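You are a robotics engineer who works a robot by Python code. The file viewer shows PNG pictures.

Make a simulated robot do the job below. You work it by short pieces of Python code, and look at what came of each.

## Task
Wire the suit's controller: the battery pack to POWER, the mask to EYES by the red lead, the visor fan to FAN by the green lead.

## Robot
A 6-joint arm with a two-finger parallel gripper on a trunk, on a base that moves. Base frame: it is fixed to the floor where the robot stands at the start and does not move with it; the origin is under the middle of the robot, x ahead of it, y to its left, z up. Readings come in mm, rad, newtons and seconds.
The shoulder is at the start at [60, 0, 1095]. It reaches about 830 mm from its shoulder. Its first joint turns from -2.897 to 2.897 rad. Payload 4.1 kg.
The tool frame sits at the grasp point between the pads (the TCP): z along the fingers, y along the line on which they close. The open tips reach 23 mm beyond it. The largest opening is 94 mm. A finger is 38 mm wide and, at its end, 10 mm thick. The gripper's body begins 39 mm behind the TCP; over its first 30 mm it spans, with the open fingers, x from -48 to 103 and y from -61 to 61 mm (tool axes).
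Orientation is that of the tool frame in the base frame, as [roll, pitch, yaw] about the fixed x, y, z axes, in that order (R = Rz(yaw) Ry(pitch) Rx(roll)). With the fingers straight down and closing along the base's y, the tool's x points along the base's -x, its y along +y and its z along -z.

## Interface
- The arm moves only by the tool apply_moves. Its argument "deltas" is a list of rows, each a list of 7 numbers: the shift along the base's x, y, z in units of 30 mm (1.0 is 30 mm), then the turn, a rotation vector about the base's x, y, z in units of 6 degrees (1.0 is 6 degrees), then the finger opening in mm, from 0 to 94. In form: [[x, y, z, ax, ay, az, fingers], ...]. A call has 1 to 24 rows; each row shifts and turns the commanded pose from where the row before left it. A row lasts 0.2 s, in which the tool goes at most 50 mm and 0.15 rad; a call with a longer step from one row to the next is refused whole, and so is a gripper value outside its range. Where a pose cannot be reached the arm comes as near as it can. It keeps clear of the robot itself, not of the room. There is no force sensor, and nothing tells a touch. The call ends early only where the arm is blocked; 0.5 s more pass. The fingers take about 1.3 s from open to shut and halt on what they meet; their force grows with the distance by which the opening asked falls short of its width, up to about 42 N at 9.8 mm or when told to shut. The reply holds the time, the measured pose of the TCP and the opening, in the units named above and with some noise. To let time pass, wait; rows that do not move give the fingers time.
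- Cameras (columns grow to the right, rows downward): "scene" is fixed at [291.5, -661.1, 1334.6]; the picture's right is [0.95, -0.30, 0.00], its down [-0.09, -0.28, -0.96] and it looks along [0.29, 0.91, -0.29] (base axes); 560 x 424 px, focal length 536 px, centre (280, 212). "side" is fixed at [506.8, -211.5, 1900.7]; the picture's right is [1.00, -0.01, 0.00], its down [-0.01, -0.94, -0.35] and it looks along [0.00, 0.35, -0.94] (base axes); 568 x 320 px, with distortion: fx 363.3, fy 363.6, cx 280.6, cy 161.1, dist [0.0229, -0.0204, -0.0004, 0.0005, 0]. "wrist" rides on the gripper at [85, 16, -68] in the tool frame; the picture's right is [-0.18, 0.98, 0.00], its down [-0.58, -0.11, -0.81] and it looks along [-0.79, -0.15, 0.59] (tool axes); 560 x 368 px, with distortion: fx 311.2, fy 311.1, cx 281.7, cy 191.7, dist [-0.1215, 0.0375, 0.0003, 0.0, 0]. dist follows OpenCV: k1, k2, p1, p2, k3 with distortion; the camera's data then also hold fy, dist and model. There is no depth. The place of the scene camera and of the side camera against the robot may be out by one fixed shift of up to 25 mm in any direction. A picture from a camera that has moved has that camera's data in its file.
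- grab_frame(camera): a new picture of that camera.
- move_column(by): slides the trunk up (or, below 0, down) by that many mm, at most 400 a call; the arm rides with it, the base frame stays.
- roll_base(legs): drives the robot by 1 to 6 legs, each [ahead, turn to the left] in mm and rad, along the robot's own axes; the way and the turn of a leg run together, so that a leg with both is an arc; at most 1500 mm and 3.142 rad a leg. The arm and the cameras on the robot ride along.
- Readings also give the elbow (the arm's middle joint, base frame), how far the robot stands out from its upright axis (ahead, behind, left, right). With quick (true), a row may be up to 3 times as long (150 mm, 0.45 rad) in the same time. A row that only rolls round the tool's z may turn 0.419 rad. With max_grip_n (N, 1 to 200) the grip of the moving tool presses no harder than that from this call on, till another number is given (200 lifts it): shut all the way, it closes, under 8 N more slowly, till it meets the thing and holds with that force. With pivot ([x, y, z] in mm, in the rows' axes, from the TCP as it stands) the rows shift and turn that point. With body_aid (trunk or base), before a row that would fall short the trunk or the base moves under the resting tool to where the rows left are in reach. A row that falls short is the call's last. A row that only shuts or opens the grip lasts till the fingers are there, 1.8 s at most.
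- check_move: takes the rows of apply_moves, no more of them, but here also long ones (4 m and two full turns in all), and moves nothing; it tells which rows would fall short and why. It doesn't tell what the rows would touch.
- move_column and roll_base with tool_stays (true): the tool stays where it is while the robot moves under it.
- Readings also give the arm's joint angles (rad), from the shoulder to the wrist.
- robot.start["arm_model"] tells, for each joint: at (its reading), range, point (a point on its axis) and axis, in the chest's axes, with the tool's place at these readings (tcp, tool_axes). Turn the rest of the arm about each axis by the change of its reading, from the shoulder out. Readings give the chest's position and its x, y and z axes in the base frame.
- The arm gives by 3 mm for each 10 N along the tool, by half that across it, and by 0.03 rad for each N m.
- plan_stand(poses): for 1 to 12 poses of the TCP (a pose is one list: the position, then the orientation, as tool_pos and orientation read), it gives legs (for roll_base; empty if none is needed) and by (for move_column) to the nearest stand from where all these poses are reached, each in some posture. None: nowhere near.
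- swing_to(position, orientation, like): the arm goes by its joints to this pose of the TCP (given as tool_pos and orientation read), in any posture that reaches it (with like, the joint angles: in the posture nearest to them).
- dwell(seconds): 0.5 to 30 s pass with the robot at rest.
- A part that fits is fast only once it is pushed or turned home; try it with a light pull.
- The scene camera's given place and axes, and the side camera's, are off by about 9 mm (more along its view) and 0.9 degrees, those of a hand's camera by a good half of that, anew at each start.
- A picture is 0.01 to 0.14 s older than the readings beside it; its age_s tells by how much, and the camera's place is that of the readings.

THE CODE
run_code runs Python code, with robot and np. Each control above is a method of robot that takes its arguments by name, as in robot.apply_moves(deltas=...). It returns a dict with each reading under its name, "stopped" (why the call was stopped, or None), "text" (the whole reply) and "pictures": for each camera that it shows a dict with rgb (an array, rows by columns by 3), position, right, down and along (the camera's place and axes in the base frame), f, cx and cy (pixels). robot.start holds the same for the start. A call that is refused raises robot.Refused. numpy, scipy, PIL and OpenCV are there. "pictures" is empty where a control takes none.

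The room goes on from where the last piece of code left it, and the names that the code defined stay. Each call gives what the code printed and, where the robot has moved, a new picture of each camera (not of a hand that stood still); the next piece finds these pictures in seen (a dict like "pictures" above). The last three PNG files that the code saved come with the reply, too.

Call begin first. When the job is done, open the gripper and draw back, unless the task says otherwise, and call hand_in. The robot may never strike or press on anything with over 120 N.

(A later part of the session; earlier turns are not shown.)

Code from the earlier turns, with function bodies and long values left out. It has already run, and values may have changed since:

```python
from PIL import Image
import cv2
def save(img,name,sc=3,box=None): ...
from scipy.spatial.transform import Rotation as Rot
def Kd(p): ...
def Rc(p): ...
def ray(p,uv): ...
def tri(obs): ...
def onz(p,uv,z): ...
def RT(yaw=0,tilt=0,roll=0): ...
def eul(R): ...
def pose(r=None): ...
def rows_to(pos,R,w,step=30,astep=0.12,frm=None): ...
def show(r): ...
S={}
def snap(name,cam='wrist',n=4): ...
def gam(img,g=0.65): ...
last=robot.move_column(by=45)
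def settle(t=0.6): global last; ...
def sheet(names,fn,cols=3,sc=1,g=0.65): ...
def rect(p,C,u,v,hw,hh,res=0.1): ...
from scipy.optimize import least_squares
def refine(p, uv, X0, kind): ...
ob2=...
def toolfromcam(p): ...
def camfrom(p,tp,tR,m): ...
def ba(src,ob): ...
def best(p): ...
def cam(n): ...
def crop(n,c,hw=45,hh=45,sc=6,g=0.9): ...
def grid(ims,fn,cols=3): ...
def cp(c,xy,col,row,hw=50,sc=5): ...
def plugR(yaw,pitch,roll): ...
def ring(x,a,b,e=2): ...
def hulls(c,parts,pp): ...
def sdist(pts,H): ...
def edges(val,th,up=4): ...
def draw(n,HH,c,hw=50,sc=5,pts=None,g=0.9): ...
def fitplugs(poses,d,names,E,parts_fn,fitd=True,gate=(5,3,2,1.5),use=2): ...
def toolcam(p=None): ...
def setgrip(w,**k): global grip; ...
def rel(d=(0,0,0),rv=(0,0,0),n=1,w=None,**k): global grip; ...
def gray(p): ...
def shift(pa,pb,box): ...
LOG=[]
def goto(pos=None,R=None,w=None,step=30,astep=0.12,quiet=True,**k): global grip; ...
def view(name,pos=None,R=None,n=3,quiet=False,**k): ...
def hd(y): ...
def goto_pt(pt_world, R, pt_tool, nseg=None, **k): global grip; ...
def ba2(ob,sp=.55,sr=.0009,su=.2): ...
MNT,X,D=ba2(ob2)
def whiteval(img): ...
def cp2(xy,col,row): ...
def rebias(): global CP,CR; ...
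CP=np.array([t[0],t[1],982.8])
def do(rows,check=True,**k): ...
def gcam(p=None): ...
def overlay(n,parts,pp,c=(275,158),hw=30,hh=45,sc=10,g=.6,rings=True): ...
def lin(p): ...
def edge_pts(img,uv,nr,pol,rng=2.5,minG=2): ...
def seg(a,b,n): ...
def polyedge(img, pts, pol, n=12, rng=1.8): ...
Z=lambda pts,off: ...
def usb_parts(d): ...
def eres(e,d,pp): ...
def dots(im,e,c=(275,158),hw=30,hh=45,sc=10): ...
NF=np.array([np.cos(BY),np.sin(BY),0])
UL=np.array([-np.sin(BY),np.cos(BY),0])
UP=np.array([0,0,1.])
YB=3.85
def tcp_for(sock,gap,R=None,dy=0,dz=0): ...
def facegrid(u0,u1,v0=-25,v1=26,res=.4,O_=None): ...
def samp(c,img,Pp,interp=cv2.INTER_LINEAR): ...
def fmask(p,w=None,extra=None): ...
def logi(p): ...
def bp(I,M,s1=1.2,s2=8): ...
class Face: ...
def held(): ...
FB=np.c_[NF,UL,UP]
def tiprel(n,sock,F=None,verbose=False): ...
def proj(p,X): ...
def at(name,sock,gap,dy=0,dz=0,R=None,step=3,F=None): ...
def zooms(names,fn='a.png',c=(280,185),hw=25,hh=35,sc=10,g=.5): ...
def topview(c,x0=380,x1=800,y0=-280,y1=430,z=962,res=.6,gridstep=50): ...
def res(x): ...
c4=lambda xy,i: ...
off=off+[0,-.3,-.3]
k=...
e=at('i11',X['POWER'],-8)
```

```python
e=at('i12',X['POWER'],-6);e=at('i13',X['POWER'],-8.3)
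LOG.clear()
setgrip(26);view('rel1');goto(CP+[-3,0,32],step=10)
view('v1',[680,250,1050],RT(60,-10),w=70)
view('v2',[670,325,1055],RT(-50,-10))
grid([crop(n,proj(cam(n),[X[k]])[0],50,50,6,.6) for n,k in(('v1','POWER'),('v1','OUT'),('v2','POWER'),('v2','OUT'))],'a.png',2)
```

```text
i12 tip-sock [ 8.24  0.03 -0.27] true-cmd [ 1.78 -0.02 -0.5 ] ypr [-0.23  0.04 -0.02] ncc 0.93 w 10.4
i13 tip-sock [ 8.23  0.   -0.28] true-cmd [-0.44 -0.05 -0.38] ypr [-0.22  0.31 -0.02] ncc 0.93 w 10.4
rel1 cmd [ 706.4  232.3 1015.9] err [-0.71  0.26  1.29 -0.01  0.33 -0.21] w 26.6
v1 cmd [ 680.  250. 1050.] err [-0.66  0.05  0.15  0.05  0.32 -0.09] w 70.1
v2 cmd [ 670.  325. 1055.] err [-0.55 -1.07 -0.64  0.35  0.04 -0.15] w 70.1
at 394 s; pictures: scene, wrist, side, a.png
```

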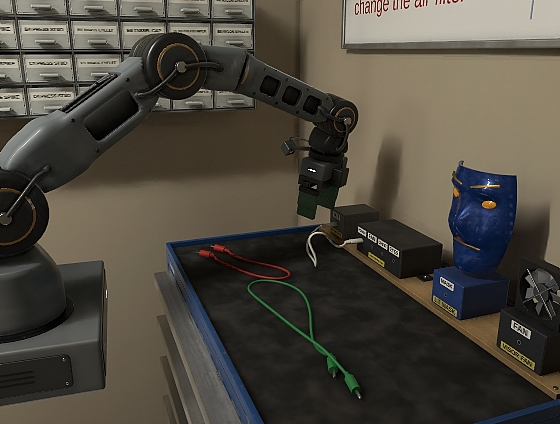

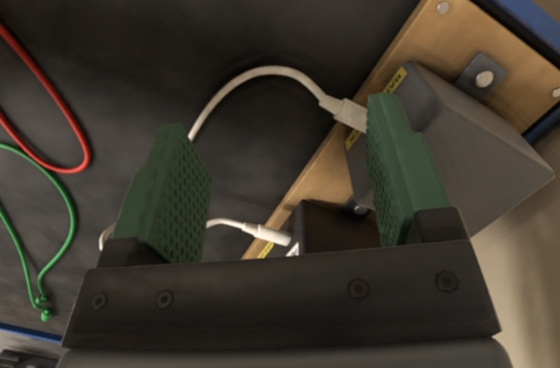

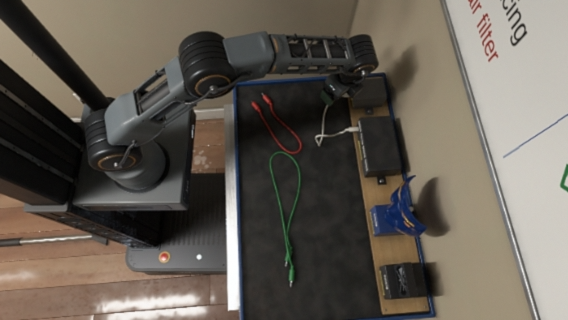

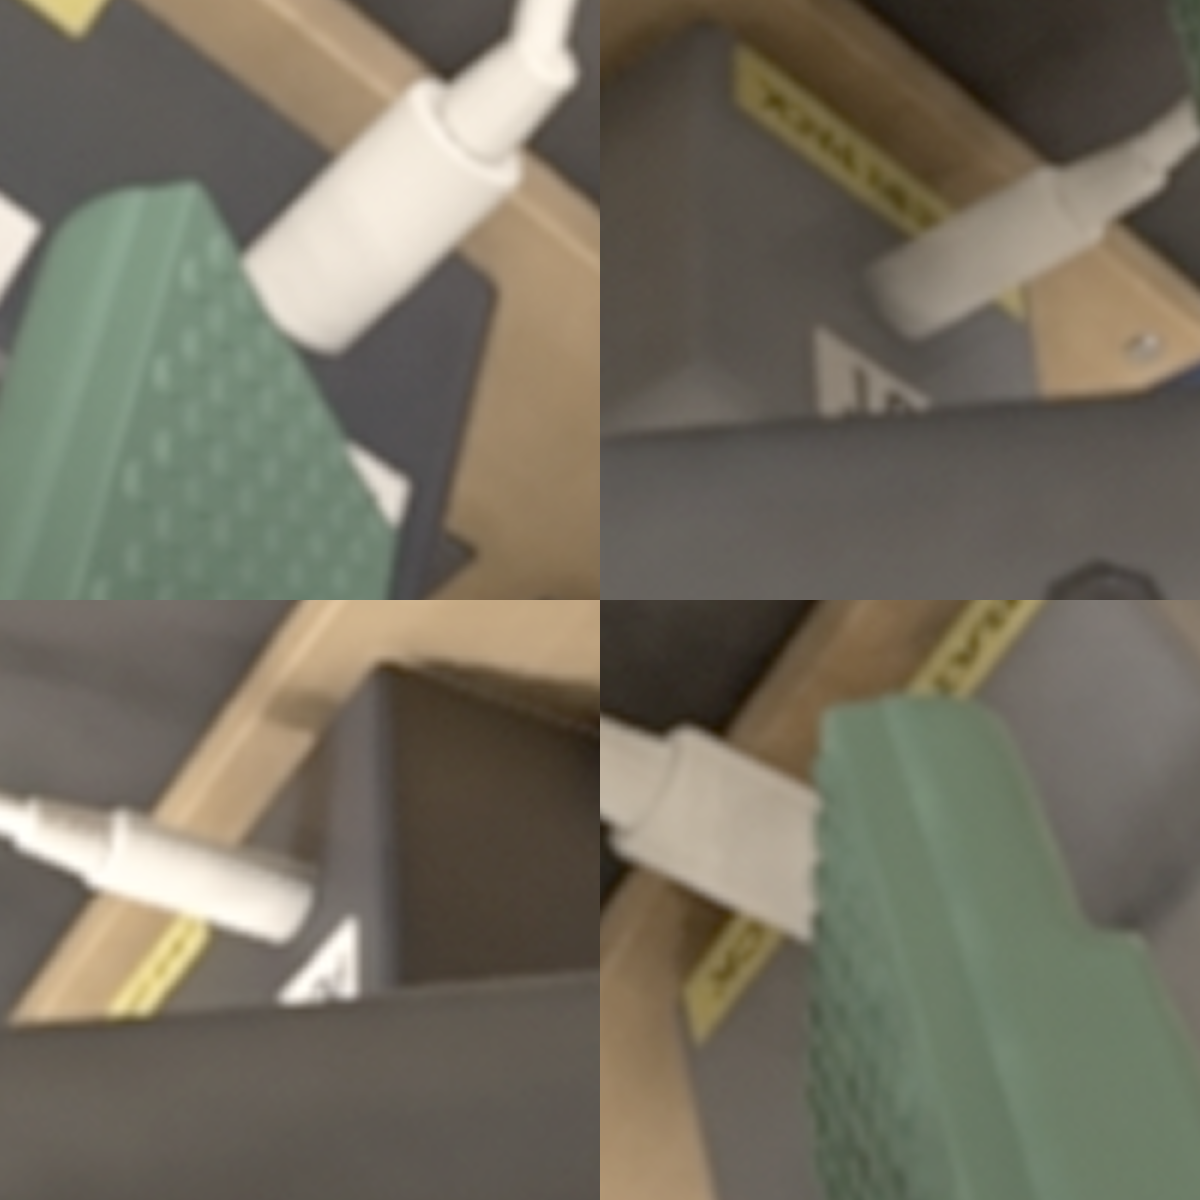

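```python
rebias()
goto([640,200,1090],RT(-30),w=94)
view('m1',[720,150,1130],RT(-70,15))
goto([640,80,1080],RT(-20))
view('m2',[665,-10,1014],RT(-26,8))
view('m3',[680,-25,1014],RT(4,8))
view('m4',[665,-45,1014],RT(34,8))
view('m5',[680,-25,1000],RT(4,25))
view('m6',[660,-25,1050],RT(4,0))
view('m7',[660,45,1014],RT(4,0))
view('m8',[650,-90,1014],RT(4,10))
view('m9',[620,-25,1110],RT(4,25))
sheet(['m%d'%i for i in range(1,10)],'a.png')
```

```text
bias [-0.64 -0.26  0.27  0.13  0.23 -0.15]
m1 cmd [ 720.  150. 1130.] err [ 0.39  1.11 -0.13  0.1  -0.16  0.22] w 93.5
m2 cmd [ 665.  -10. 1014.] err [ 0.26  1.29 -1.38  0.23  0.2   0.34] w 93.5
m3 cmd [ 680.  -25. 1014.] err [-0.26  0.76 -0.43  0.2  -0.13  0.23] w 93.5
m4 cmd [ 665.  -45. 1014.] err [-0.04  1.5  -1.05  0.22 -0.04 -0.04] w 93.5
m5 cmd [ 680.  -25. 1000.] err [-0.24  1.21 -0.34 -0.09 -0.19 -0.07] w 93.5
m6 cmd [ 660.  -25. 1050.] err [-0.83  0.83 -0.85  0.36 -0.04  0.02] w 93.5
m7 cmd [ 660.   45. 1014.] err [-0.02  0.84 -1.66  0.32  0.    0.06] w 93.5
m8 cmd [ 650.  -90. 1014.] err [ 1.71  0.7  -0.39 -0.1  -0.03  0.21] w 93.5
m9 cmd [ 620.  -25. 1110.] err [ 0.25 -0.02 -0.85  0.23  0.05  0.21] w 93.5
at 414 s; pictures: scene, wrist, side, a.png
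```

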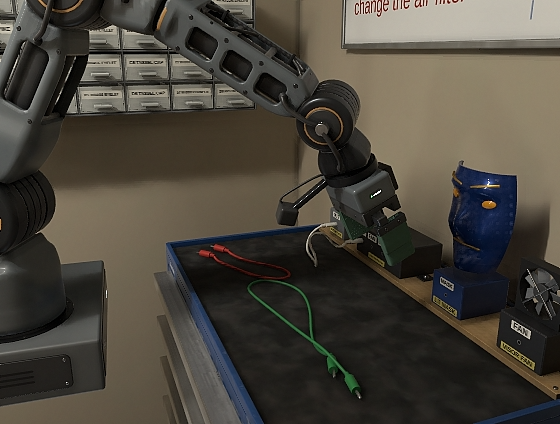

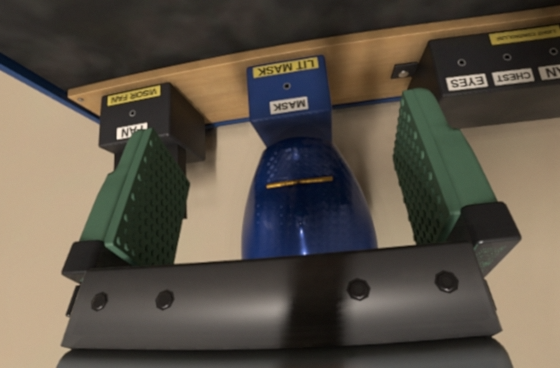

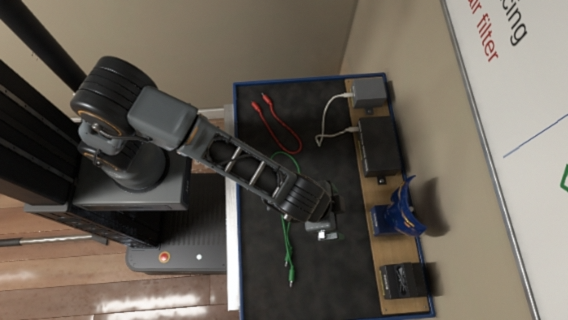

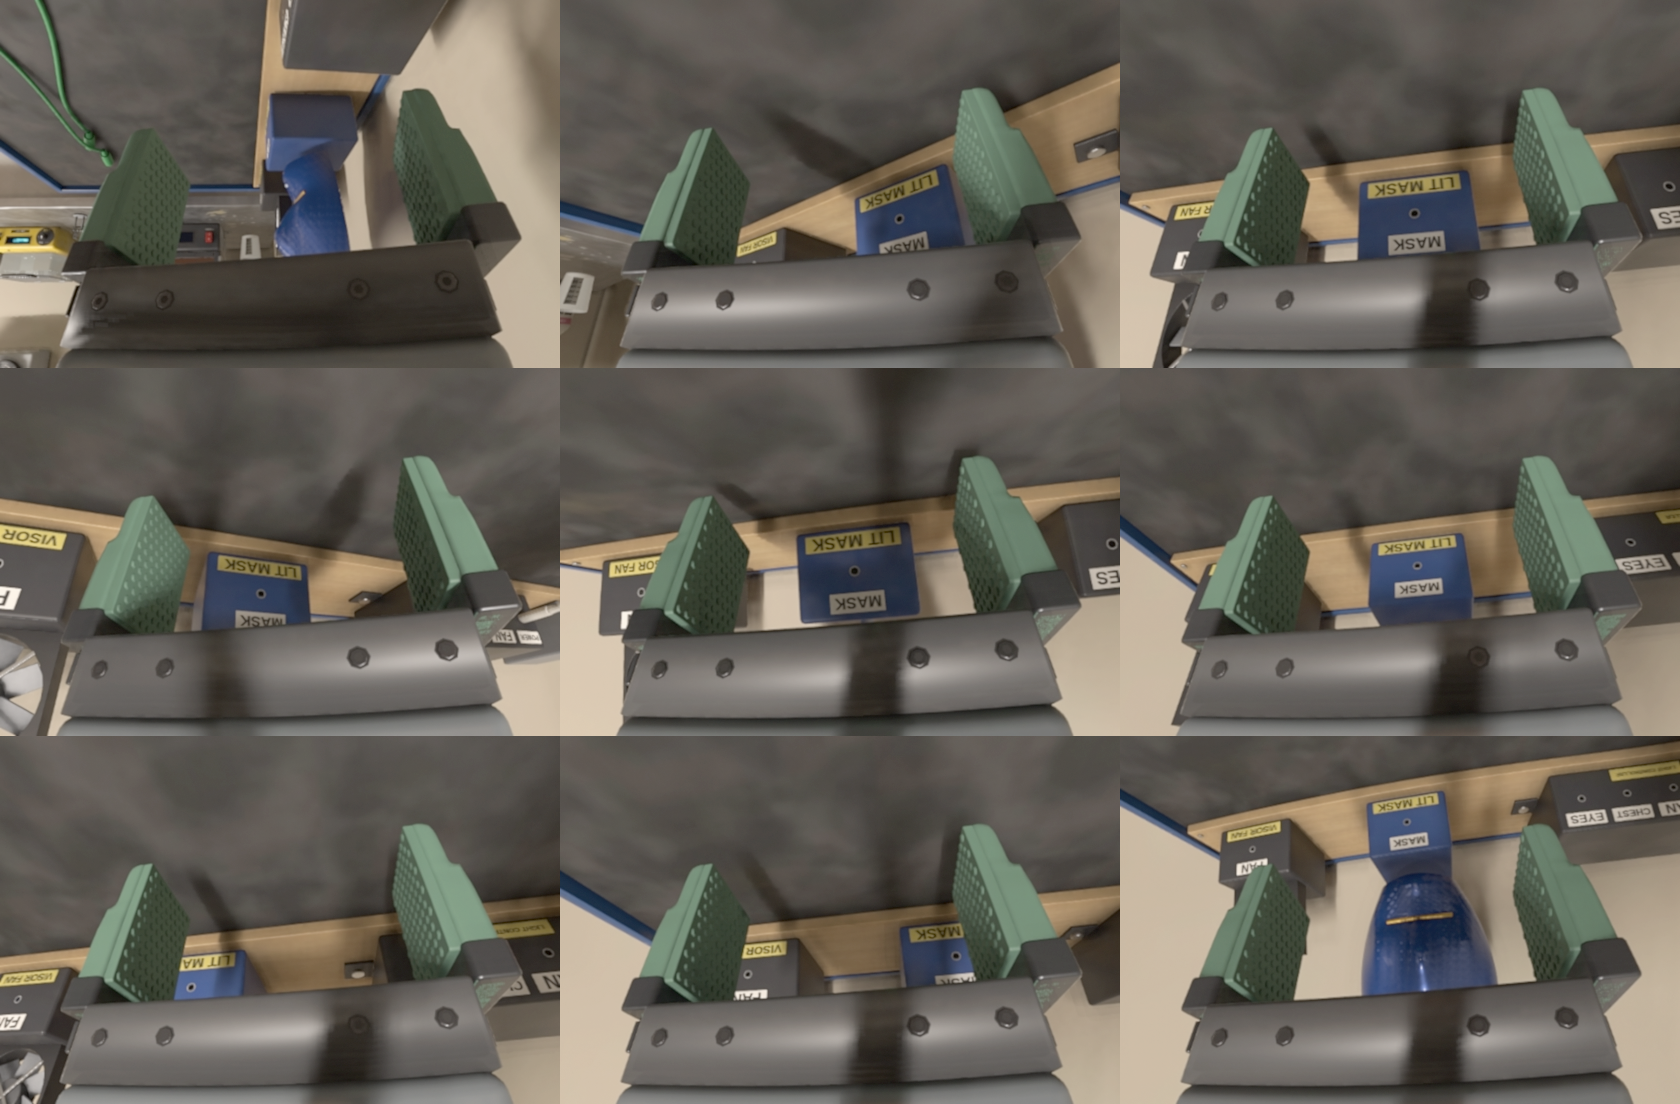

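```python
add={'MASK':{'m2':(339,218),'m3':(294,213),'m4':(261,226),'m5':(295,203),'m6':(297,198),'m7':(191,251),'m8':(396,220),'m9':(287,86)},
'VFAN':{'m7':(18,263),'m8':(188,238),'m9':(132,113),'k9':(23,152)},
'EYES':{'m3':(548,186),'m5':(551,176),'m6':(511,174),'m9':(461,62)},'CHEST':{'m7':(548,217),'m9':(507,57)}}
X['VFAN']=np.array([752,-155,996.]);ob2['VFAN']={}
X['VFAN']=tri([(cam(n),uv) for n,uv in add['VFAN'].items()])[0];print(X['VFAN'])
for k,o in add.items():
    for n,uv in o.items(): ob2[k][n]=refine(cam(n),uv,X[k],'jack')
MNT_old,X_old=MNT.copy(),dict(X)
MNT,X,D=ba2(ob2)
for n in D: 
    b=best(S[n]);S[n]['fit']=(b[0]+D[n][:3],Rot.from_rotvec(D[n][3:]).as_matrix()@b[1])
O=X['POWER'].copy();print({k:((v-O)@FB).round(2).tolist() for k,v in X.items()})
def profile(n,sock,du=0):
    A,B=np.meshgrid(np.arange(-40,100,.25),np.arange(200,-30,-.25));Pp=sock+du*UL+A[...,None]*NF+B[...,None]*UP
    c=cam(n) if isinstance(n,str) else n;im=gam(samp(c,c['rgb'],Pp,cv2.INTER_CUBIC)).copy()
    for a in range(-40,100,10): im[::4,int((a+40)*4)]=(255,255,0) if a else (255,0,0)
    for b in range(-20,200,20): im[int((200-b)*4),::4]=(255,255,0);cv2.putText(im,str(b),(2,int((200-b)*4)-2),0,.45,(255,0,0),1)
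    return im
grid([profile('m1',X['MASK']),profile(seen['scene'],X['MASK'])],'a.png',2)
```

```text
[ 753.8 -166.4  995.9]
rms img 0.6384321547921913 fing 1.2558625137110104
mount [ 4.24  1.99 -1.  ] [-0.2  -0.19  0.15] +- [0.31 0.16 0.42] [0.05 0.09 0.06] fp [-0.53  0.37 -1.13]
POWER [723.8  234.07 998.32] [0.32 0.18 0.4 ]
FAN [726.15 196.79 998.14] [0.31 0.19 0.39]
CHEST [727.76 160.95 998.4 ] [0.31 0.2  0.39]
EYES [733.36 123.3  996.46] [0.32 0.21 0.4 ]
OUT [717.52 340.71 998.49] [0.34 0.22 0.42]
MASK [743.17 -22.39 995.6 ] [0.41 0.22 0.42]
VFAN [ 758.96 -168.19  991.84] [0.71 0.53 0.52]
pose rms [4.3  2.42 2.13] [0.0021 0.0002 0.004 ]
{'POWER': [0.0, 0.0, 0.0], 'FAN': [-0.16, -37.35, -0.19], 'CHEST': [-0.97, -73.22, 0.07], 'EYES': [2.09, -111.16, -1.86], 'OUT': [0.89, 106.82, 0.16], 'MASK': [2.1, -257.18, -2.72], 'VFAN': [8.07, -403.71, -6.49]}
at 414 s; pictures: a.png
```

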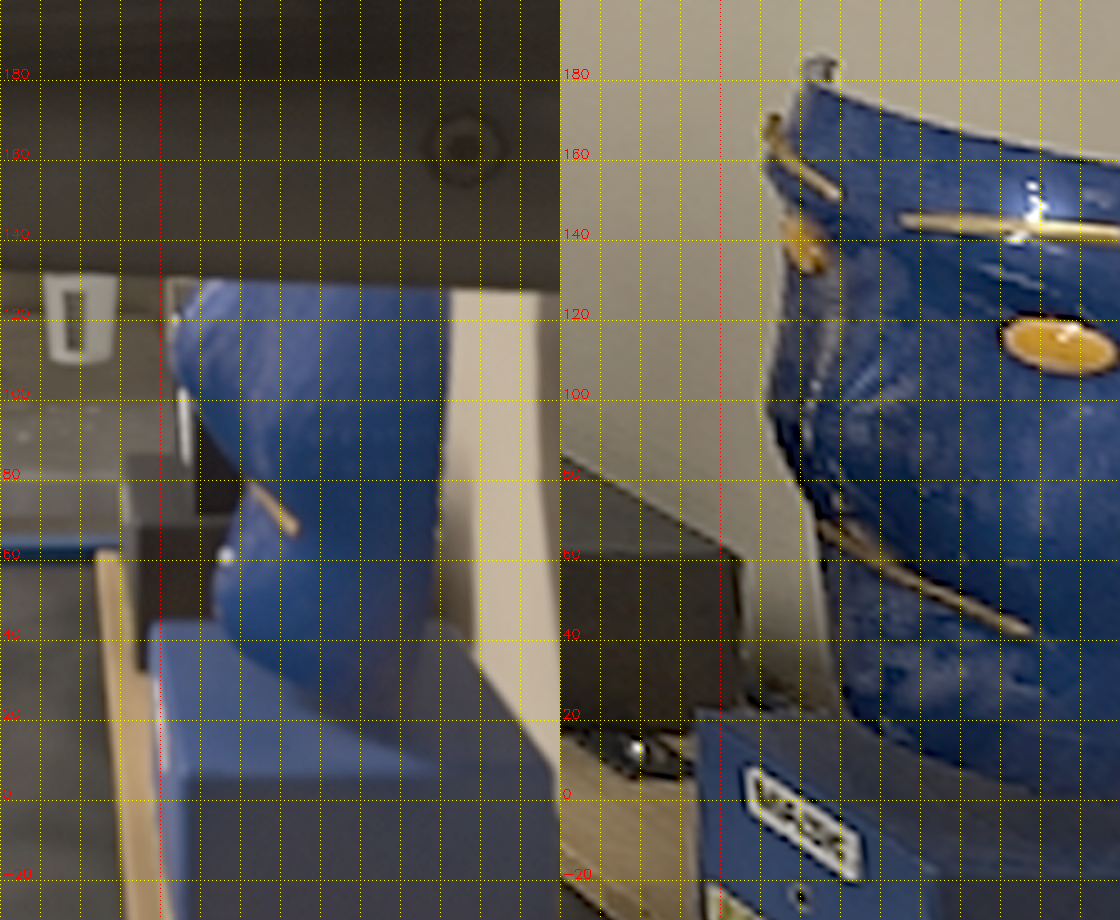

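```python
MNT,X=MNT_old.copy(),dict(X_old)
del ob2['CHEST']['m7']
for n in D: S[n].pop('fit',None)
MNT,X,D=ba2(ob2)
for n in D: 
    b=best(S[n]);S[n]['fit']=(b[0]+D[n][:3],Rot.from_rotvec(D[n][3:]).as_matrix()@b[1])
O=X['POWER'].copy();print({k:((v-O)@FB).round(2).tolist() for k,v in X.items()})
rebias()
ims=[]
def gview(p,u,v,sh=(0,0,0)):
    A,B=np.meshgrid(np.arange(-120,120,.4),np.arange(250,-40,-.4));Pp=CP+sh+A[...,None]*u+B[...,None]*v
    im=gam(samp(p,p['rgb'],Pp,cv2.INTER_CUBIC),.55).copy()
    for a in range(-120,120,20): im[::5,int((a+120)/.4)]=(255,255,0) if a else (255,0,0)
    for b in range(-20,250,20): im[int((250-b)/.4),::5]=(255,255,0);cv2.putText(im,str(b),(2,int((250-b)/.4)-2),0,.45,(255,0,0),1)
    return im
goto([500,-100,1150],RT(0),w=12)
for yw in(-20,-110):
    goto([470,-170,1130],RT(yw));settle(1);p=snap('sc%d'%yw,'scene',6)
    ims.append(gview(p,hd(-20),UP))
grid(ims,'a.png',2)
```

```text
rms img 0.05055182506192077 fing 0.8995198389740237
mount [ 5.5   1.67 -0.6 ] [-0.1  -0.28 -0.26] +- [0.31 0.17 0.42] [0.05 0.09 0.06] fp [-0.19  0.58 -0.09]
POWER [726.23 233.47 995.69] [0.32 0.18 0.4 ]
FAN [728.88 195.48 995.61] [0.31 0.19 0.39]
CHEST [731.3  158.62 995.64] [0.32 0.2  0.39]
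EYES [733.79 121.64 995.64] [0.32 0.21 0.4 ]
OUT [718.86 342.19 995.73] [0.34 0.22 0.43]
MASK [743.41 -21.89 995.62] [0.41 0.22 0.42]
VFAN [ 752.97 -166.    995.7 ] [0.72 0.53 0.52]
pose rms [0.35 0.41 0.34] [0.0003 0.0001 0.0002]
{'POWER': [0.0, 0.0, 0.0], 'FAN': [0.1, -38.08, -0.08], 'CHEST': [0.04, -75.02, -0.06], 'EYES': [0.03, -112.08, -0.05], 'OUT': [-0.04, 108.97, 0.04], 'MASK': [-0.0, -255.93, -0.07], 'VFAN': [-0.14, -400.36, 0.0]}
bias [ 0.14  0.91 -0.79  0.16 -0.04  0.13]
at 422 s; pictures: scene, wrist, side, a.png
```

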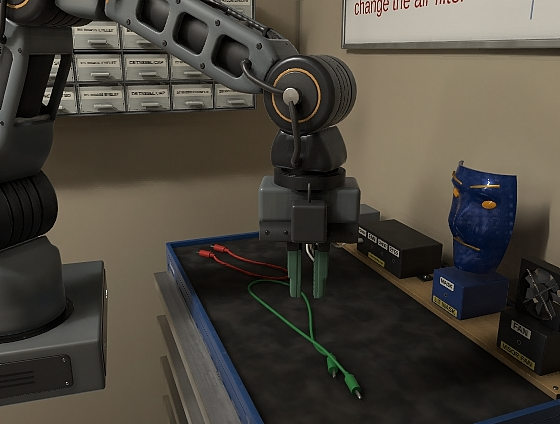

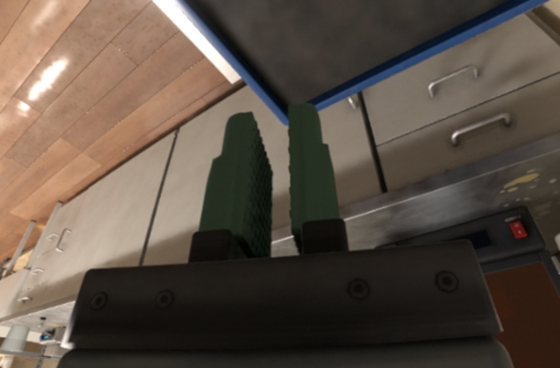

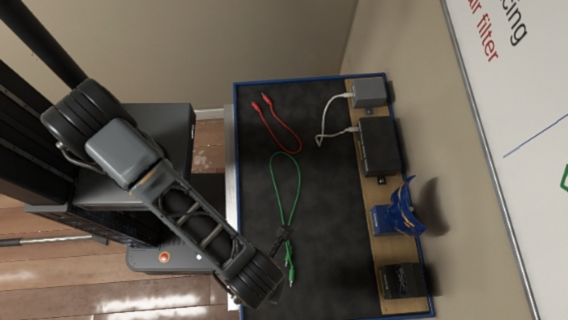

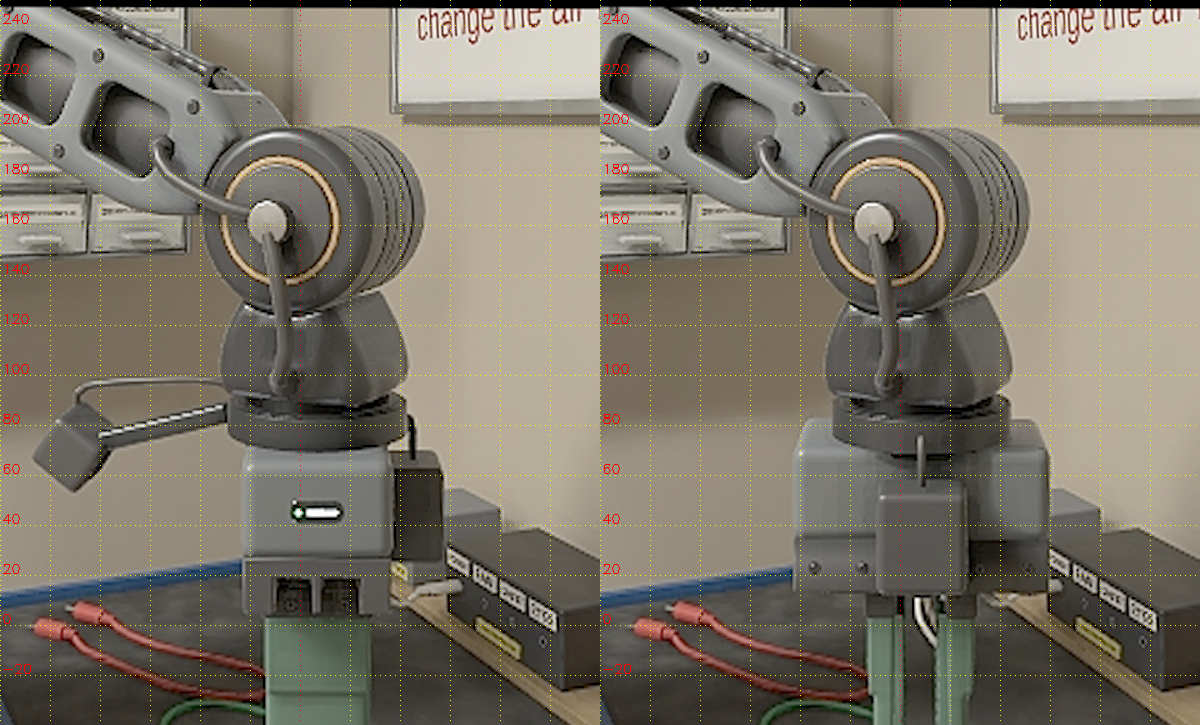

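```python
goto([480,100,1100],RT(0),w=94)
view('r1',[462,325,1012],RT(125))
view('r2',[460,335,1012],RT(40))
view('r3',[470,335,1030],RT(40,-25))
view('r4',[455,345,1012],RT(-45))
view('r5',[460,335,1012],RT(80))
sheet(['r%d'%i for i in range(1,6)],'a.png')
Image.fromarray(topview(cam('r3'),410,530,270,400,res=.15,gridstep=10,z=966)).save('b.png')
```

```text
r1 cmd [ 462.  325. 1012.] err [ 0.13 -1.75 -0.38 -0.05 -0.    0.21] w 94.0
r2 cmd [ 460.  335. 1012.] err [ 0.38 -0.76  0.34 -0.34  0.07 -0.06] w 94.0
r3 cmd [ 470.  335. 1030.] err [ 0.06 -0.12 -0.03  0.04 -0.   -0.01] w 94.0
r4 cmd [ 455.  345. 1012.] err [-0.18 -0.43  1.34  0.07  0.04  0.06] w 94.0
r5 cmd [ 460.  335. 1012.] err [ 0.61  0.51  0.71  0.11  0.18 -0.07] w 94.0
at 444 s; pictures: scene, wrist, side, a.png, b.png
```

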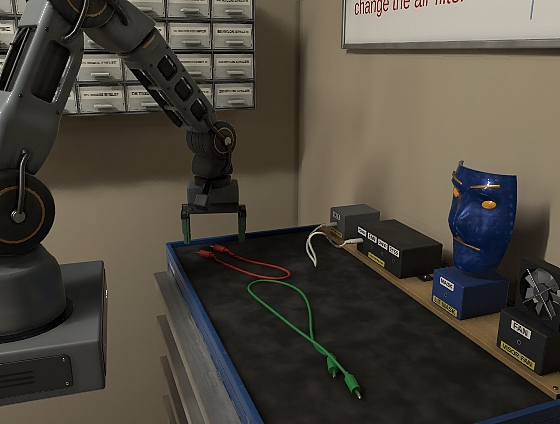

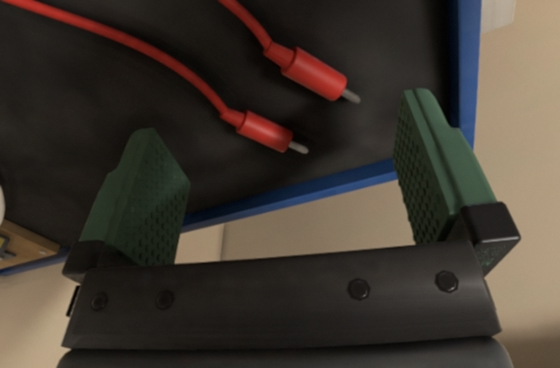

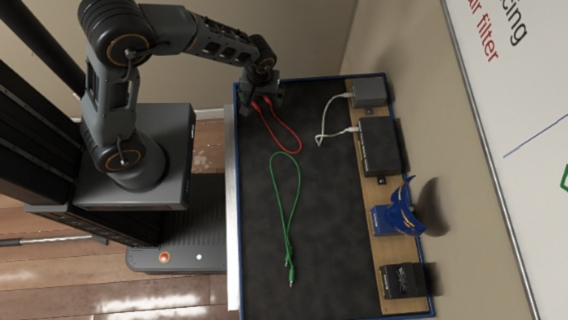

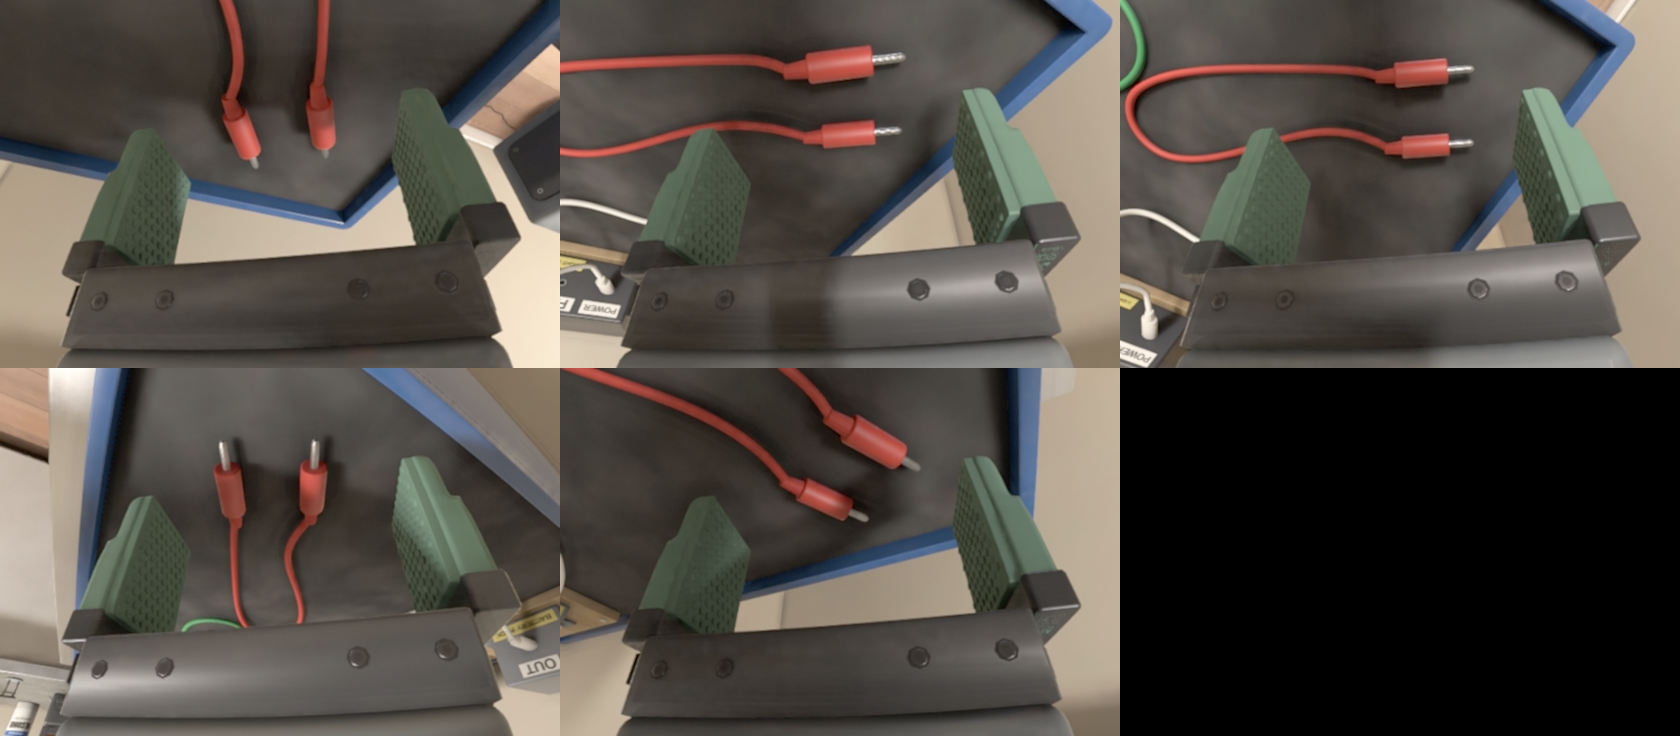

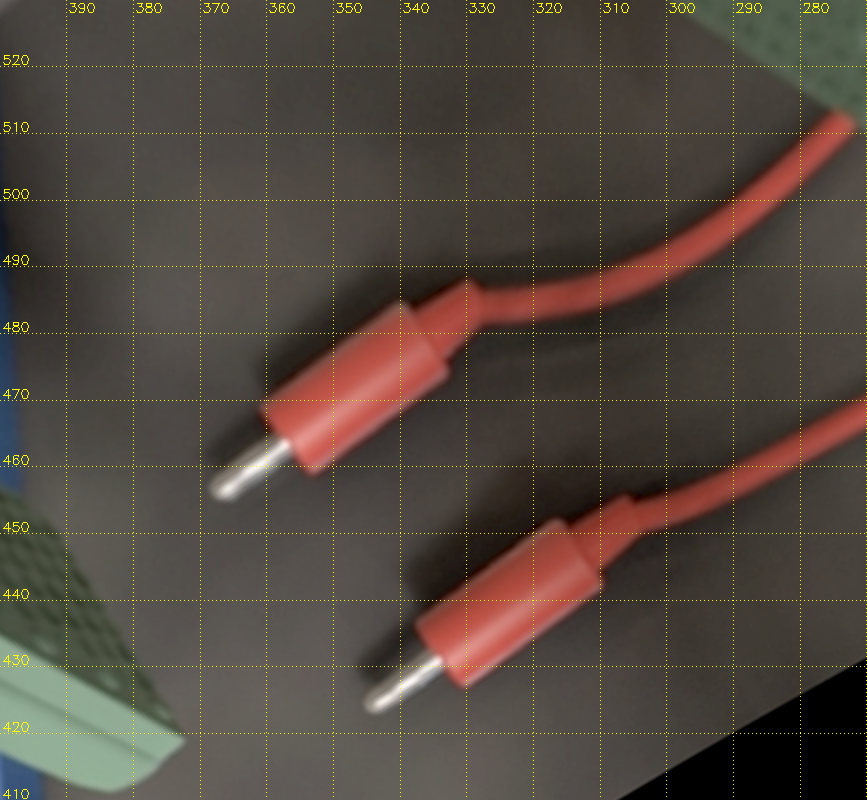

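```python
def jack_parts(d):
    L,r,Lr,r1,r2=d[:5]
    return [np.r_[ring(0,r,r),ring(-L,r,r)],np.r_[ring(-L,r1,r1),ring(-L-Lr,r2,r2)],np.r_[ring(0,1.75,1.75),ring(12.5,1.75,1.75),ring(14,.6,.6)]]
def colval(img,ch=0):
    f=img.astype(np.float32);v=f[...,ch]-(f.sum(2)-f[...,ch])/2
    hi=cv2.dilate(v,np.ones((5,5)));lo=cv2.erode(v,np.ones((5,5)))
    return np.where((hi-lo>14)&(lo<14),(v-lo)/(hi-lo+1e-3),(v>14)*1.)
RN=['r%d'%i for i in range(1,6)]
E={n:edges(colval(S[n]['rgb']),.45) for n in RN}
PR,DJ,sh=fitplugs([[464,356.5,965.5,127,0,0],[431.7,333.5,965.5,126.5,0,0]],[25.5,5.9,10,3.8,3],RN,E,jack_parts,gate=(5,3,2,1.5))
ims=[]
for i in range(2):
    for j,n in enumerate(RN):
        HH=[H+sh[j] for H in hulls(cam(n),jack_parts(DJ),PR[i])];ims.append(draw(n,HH,HH[0].mean(0)+(HH[2].mean(0)-HH[0].mean(0))*.2,60,3,g=.7))
grid(ims,'a.png',5)
```

```text
rms 0.34
[[464.5 357.5 966.1 126.4  -0.1  -1. ]
 [432.5 334.2 965.9 125.8  -3.9   8.6]] [25.61  5.97 10.53  3.83  2.85] [[0.5, -3.2], [-2.5, -0.7], [0.0, -1.3], [-0.0, 0.4], [-1.5, 0.1]]
at 444 s; pictures: a.png
```

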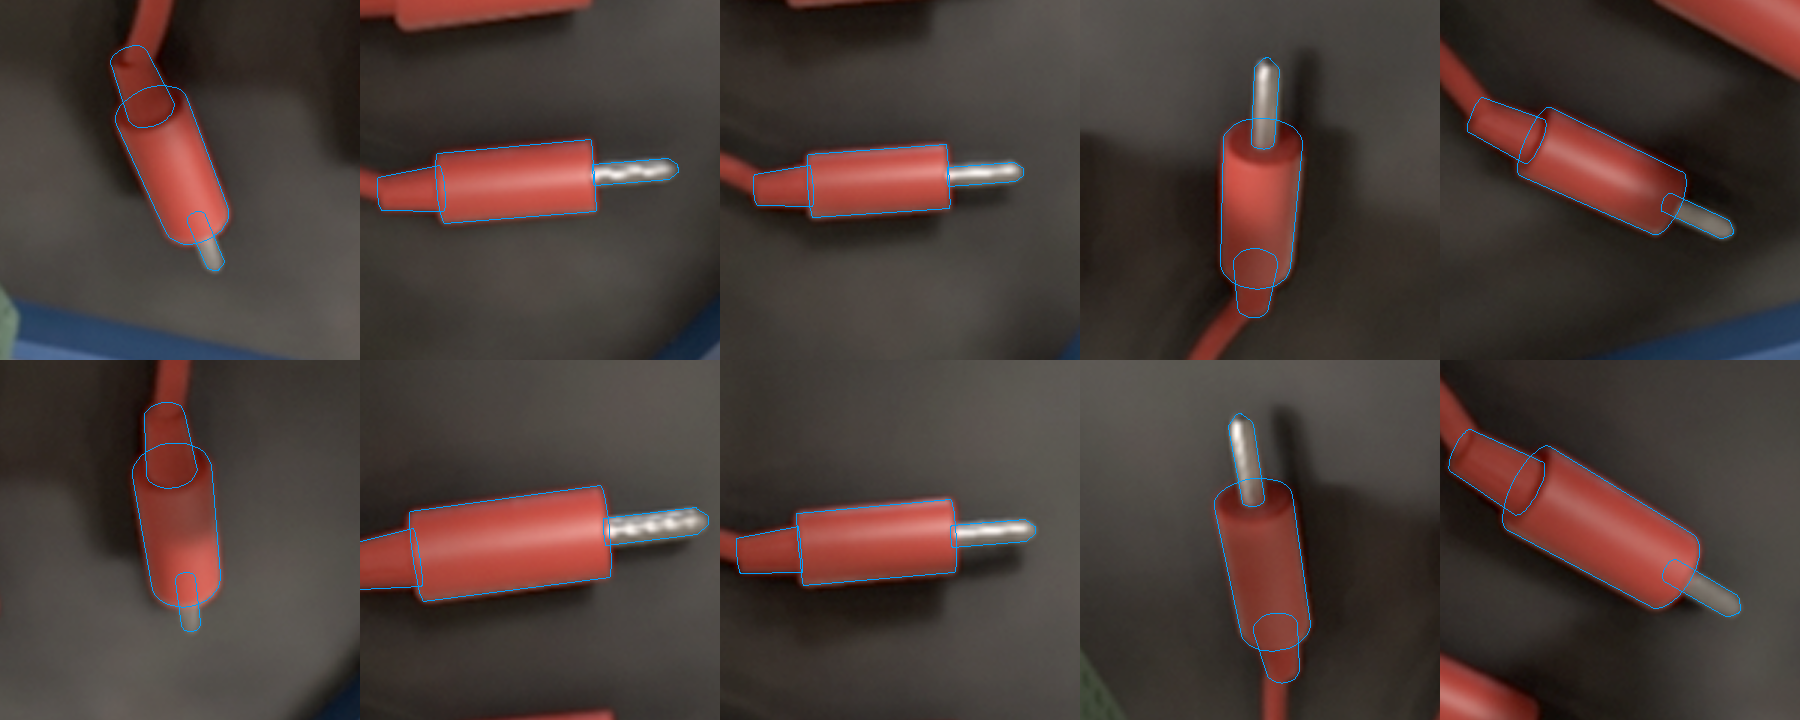

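```python
rebias()
F1=Face(list(D),-135,142,[(-131,19),(79,139)])
F2=Face([n for n in D if n[0]=='m' or n in('b8','k2')],-440,-90,[(-131,-92),(-289,-223),(-433,-367)])
save(np.clip(128+90*F2.T*F2.M,0,255).astype(np.uint8),'b.png',1.3)
HP=jack_parts(DJ);PH=np.array([23,0,-17.3,0,0,0.])
t=np.array([464.5,357.5,0])-23*hd(126.4)
goto([t[0],t[1],1005],RT(126.4));setgrip(22,max_grip_n=15);settle(.5);print(last['width'])
view('a0',[t[0],t[1],983.2],step=5,n=6)
setgrip(0,max_grip_n=15);view('a1')
view('a2',CP+[0,0,8],step=3)
setgrip(0,max_grip_n=28);view('a3',CP+[0,0,10],step=4,n=6)
grid([overlay(n,HP,PH,c=(275,165),hh=50) for n in('a0','a1','a3')],'a.png',3)
```

```text
bias [ 0.2  -0.51  0.4  -0.03  0.06  0.03]
22.1
a0 cmd [478.1 339.  983.2] err [ 0.6   1.03 -0.01  0.04 -0.06  0.12] w 22.1
a1 cmd [478.1 339.  983.2] err [ 0.38  0.89 -0.03  0.   -0.03  0.13] w 11.2
a2 cmd [478.1 339.  991.2] err [ 1.37  0.89 -0.67  0.08 -0.09  0.11] w 11.2
a3 cmd [ 478.1  339.  1001.2] err [ 0.73  0.06 -0.47 -0.03 -0.11  0.12] w 11.1
at 459 s; pictures: scene, wrist, side, b.png, a.png
```

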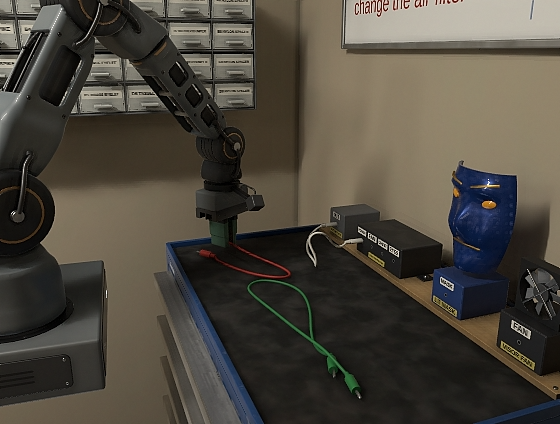

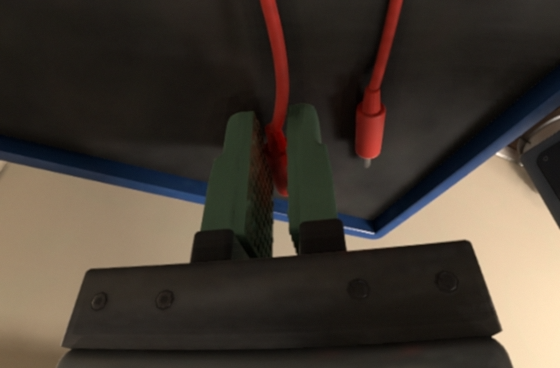

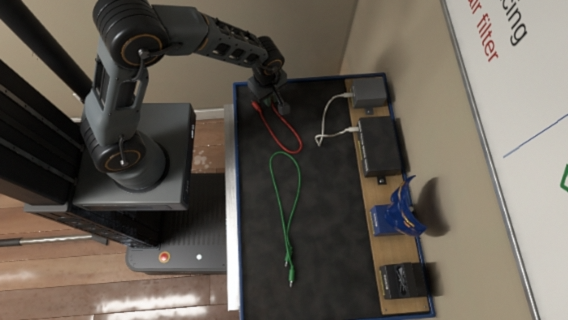

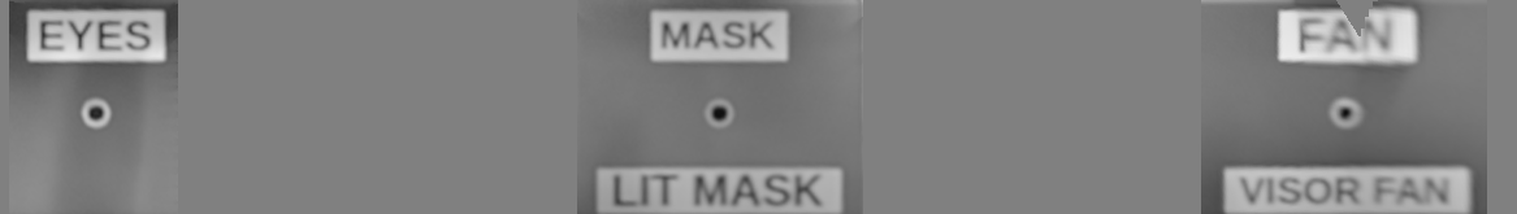

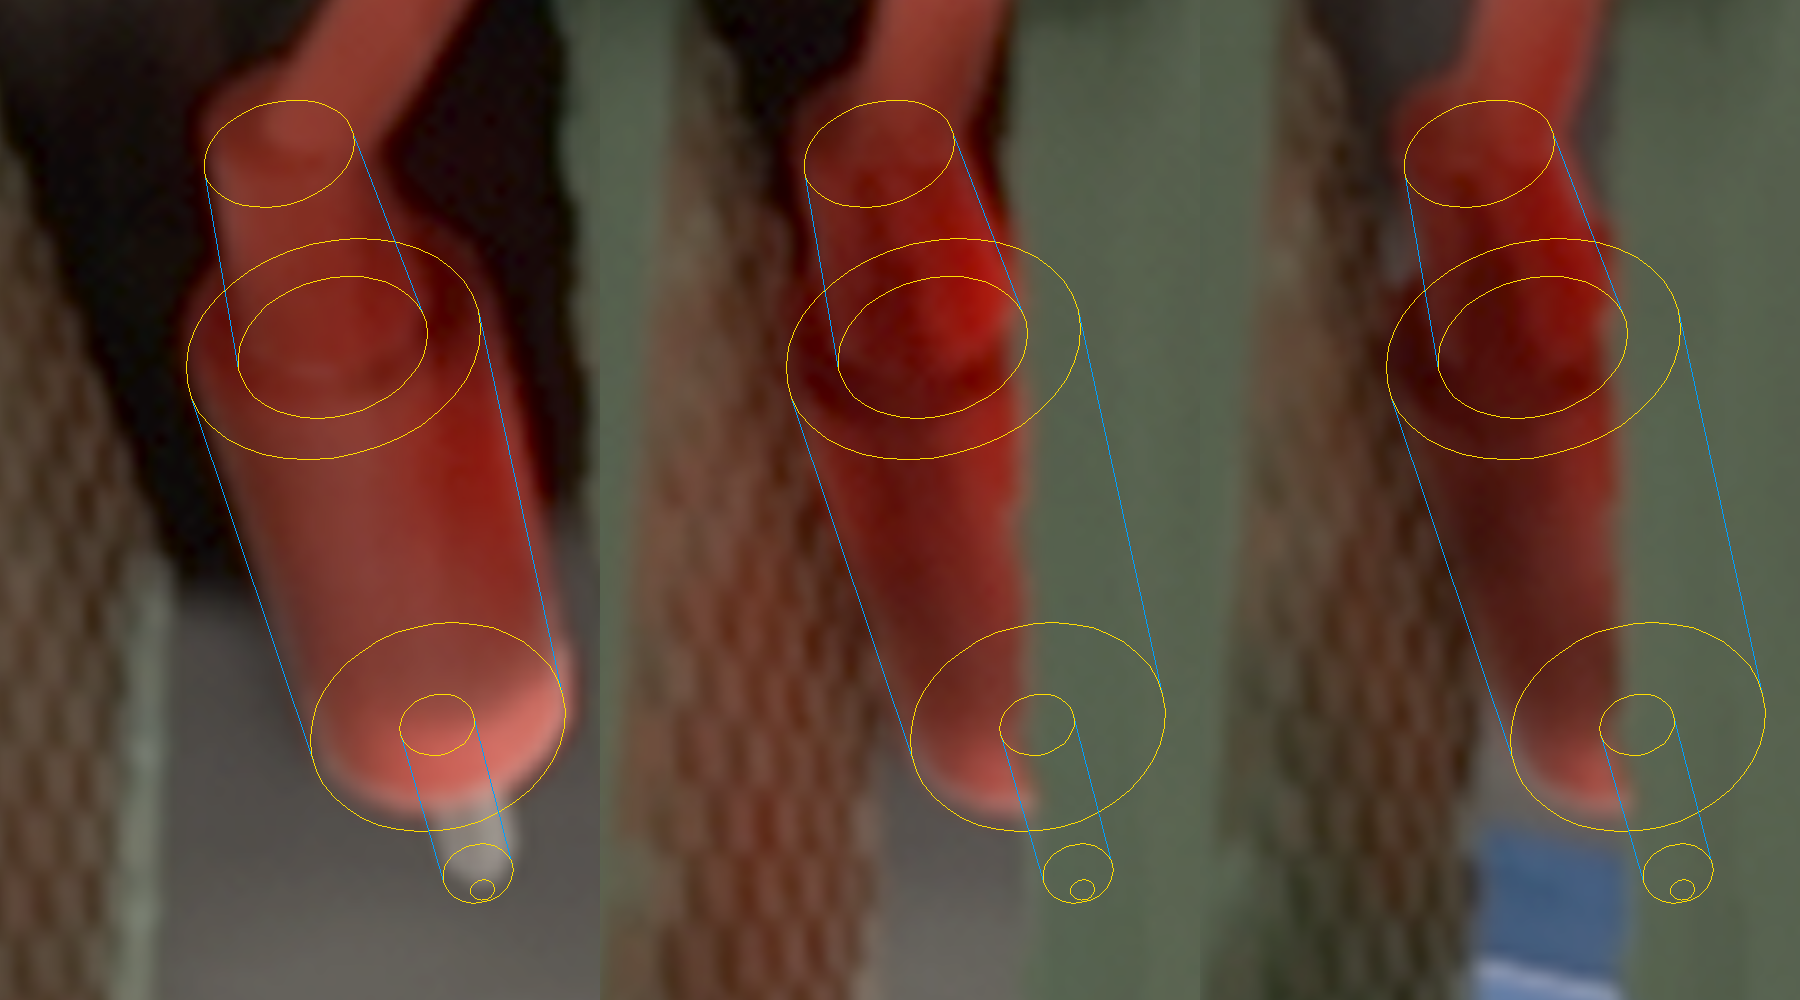

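```python
def chroma(p,ch):
    f=cv2.GaussianBlur(p['rgb'].astype(np.float32),(0,0),.5);return f[...,ch]-(f.sum(2)-f[...,ch])/2
def fit_hand(n,pp0,sig,ch=0,full=False,show_=True,minG=1.5):
    p=S[n];img=chroma(p,ch);pp=np.array(pp0,float);c=gcam();fm=fmask(p)
    for rng in(3,2,1.5):
        H=hulls(c,HP,pp);sel=[]
        for k in(0,1):
            h=np.r_[H[k],H[k][:1]];d=np.r_[0,np.cumsum(np.linalg.norm(np.diff(h,axis=0),axis=1))];u=np.arange(0,d[-1],1.5)
            uv=np.c_[np.interp(u,d,h[:,0]),np.interp(u,d,h[:,1])];tg=np.roll(uv,-1,0)-np.roll(uv,1,0);tg/=np.linalg.norm(tg,axis=1)[:,None];nr=np.c_[tg[:,1],-tg[:,0]]
            ok=(sdist(uv,H[1-k])>1.5)
            o=(uv+nr*2.5).round().astype(int);o2=(uv-nr*2).round().astype(int);ok&=(fm[o[:,1],o[:,0]]>0)
            if k==1:   # leave out where the lead leaves the tail
                ok&=img[(uv+nr*4)[:,1].round().astype(int),(uv+nr*4)[:,0].round().astype(int)]<.4*img[o2[:,1],o2[:,0]]
            q,g=edge_pts(img,uv,nr,-1,rng,minG);sel.append(q[ok&g])
        def res(x):
            H=hulls(c,HP,np.r_[x,0]);return np.r_[sdist(sel[0],H[0])/.35,sdist(sel[1],H[1])/.35 if len(sel[1]) else [],(x-np.array(pp0[:5]))/sig]
        f=least_squares(res,pp[:5],loss='soft_l1');pp[:5]=f.x
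    tip=pp[:3]+plugR(*pp[3:])@[14,0,0];print(n,pp.round(2),'tip',tip.round(2),len(sel[0]),len(sel[1]))
    return pp,tip,dots(overlay(n,HP,pp,c=(275,165),hh=50),{0:sel[0],1:sel[1].reshape(-1,2)},c=(275,165),hh=50)
q0,_,im0=fit_hand('a0',[21.7,0,-17.2,0,0,0],[2,2,.1,3,.5])
q3,tp3,im3=fit_hand('a3',[q0[0],-.05,-17.1,0,0,0],[.1,.1,1,.2,1.5])
grid([im0,im3],'a.png',2)
```

```text
a0 [ 20.66   0.57 -17.08  -0.15  -1.08   0.  ] tip [ 34.66   0.53 -17.34] 90 20
a3 [ 20.68   0.12 -16.91  -0.24  -0.61   0.  ] tip [ 34.68   0.07 -17.06] 6 11
at 459 s; pictures: a.png
```

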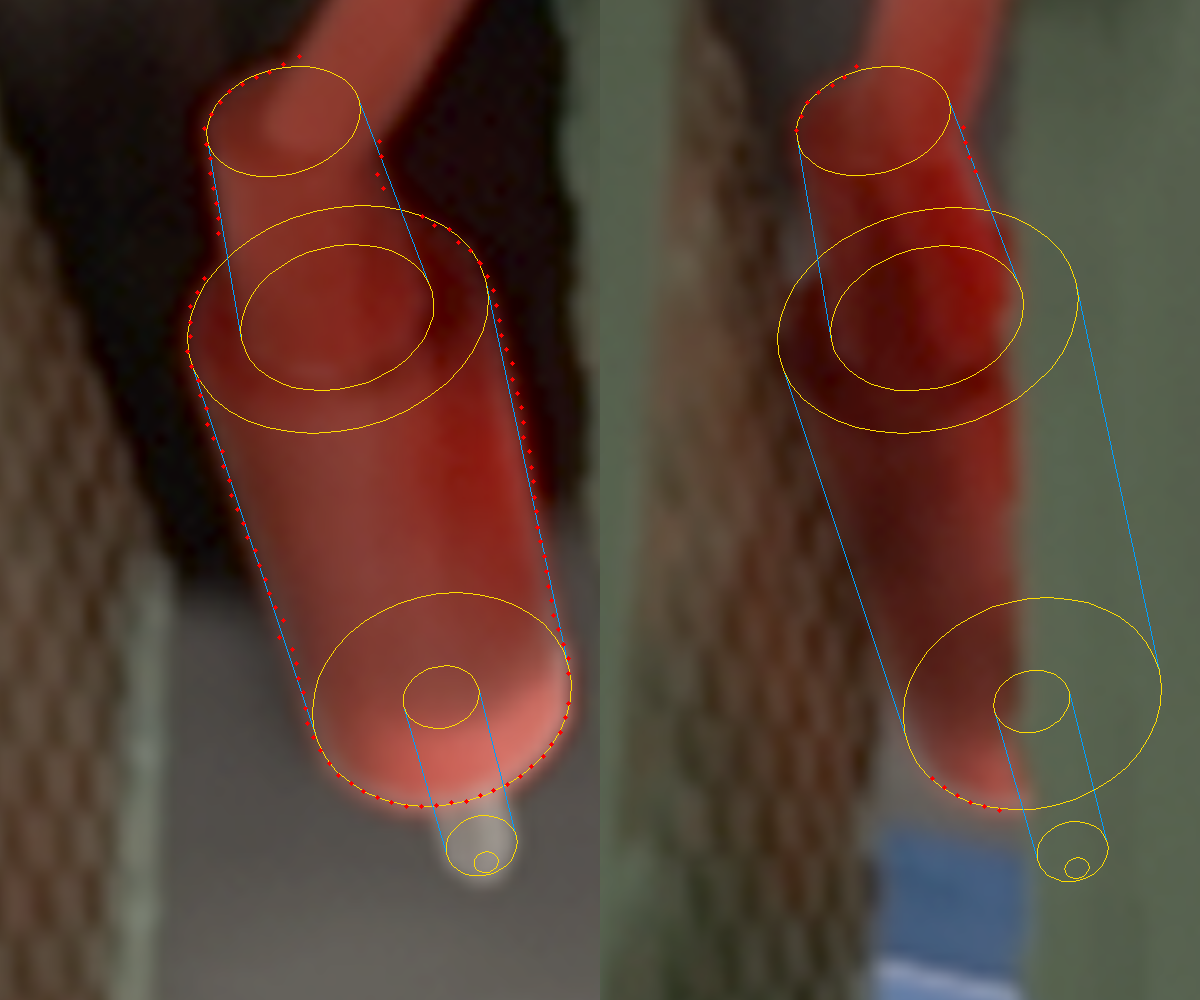

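```python
PH=q3;TIP=np.array([35.0,0,-17.15]);off=np.zeros(3);rebias()
goto([500,300,1050],RT(105),step=15)
goto([570,215,1060],RT(60),step=15)
goto([640,140,1040],RT(10),step=15)
e=at('i0',X['EYES'],10,step=10)
off=off-(e-[-10,0,0]);print(off)
e=at('i1',X['EYES'],2)
Image.fromarray(topview(snap('sd','side'))).save('b.png')
zooms(['i0','i1'],c=(280,190))
```

```text
bias [ 0.77  0.72 -0.29  0.02 -0.07  0.12]
i0 tip-sock [-11.35   0.14  -0.54] true-cmd [-1.42  0.08 -0.67] ypr [ 0.15 -0.22 -0.11] ncc 0.86 w 11.1
[ 1.35384543 -0.13613957  0.53646721]
i1 tip-sock [-1.63 -0.24  0.1 ] true-cmd [-1.06 -0.16 -0.59] ypr [ 0.14 -0.26 -0.09] ncc 0.88 w 11.1
at 475 s; pictures: scene, wrist, side, b.png, a.png
```

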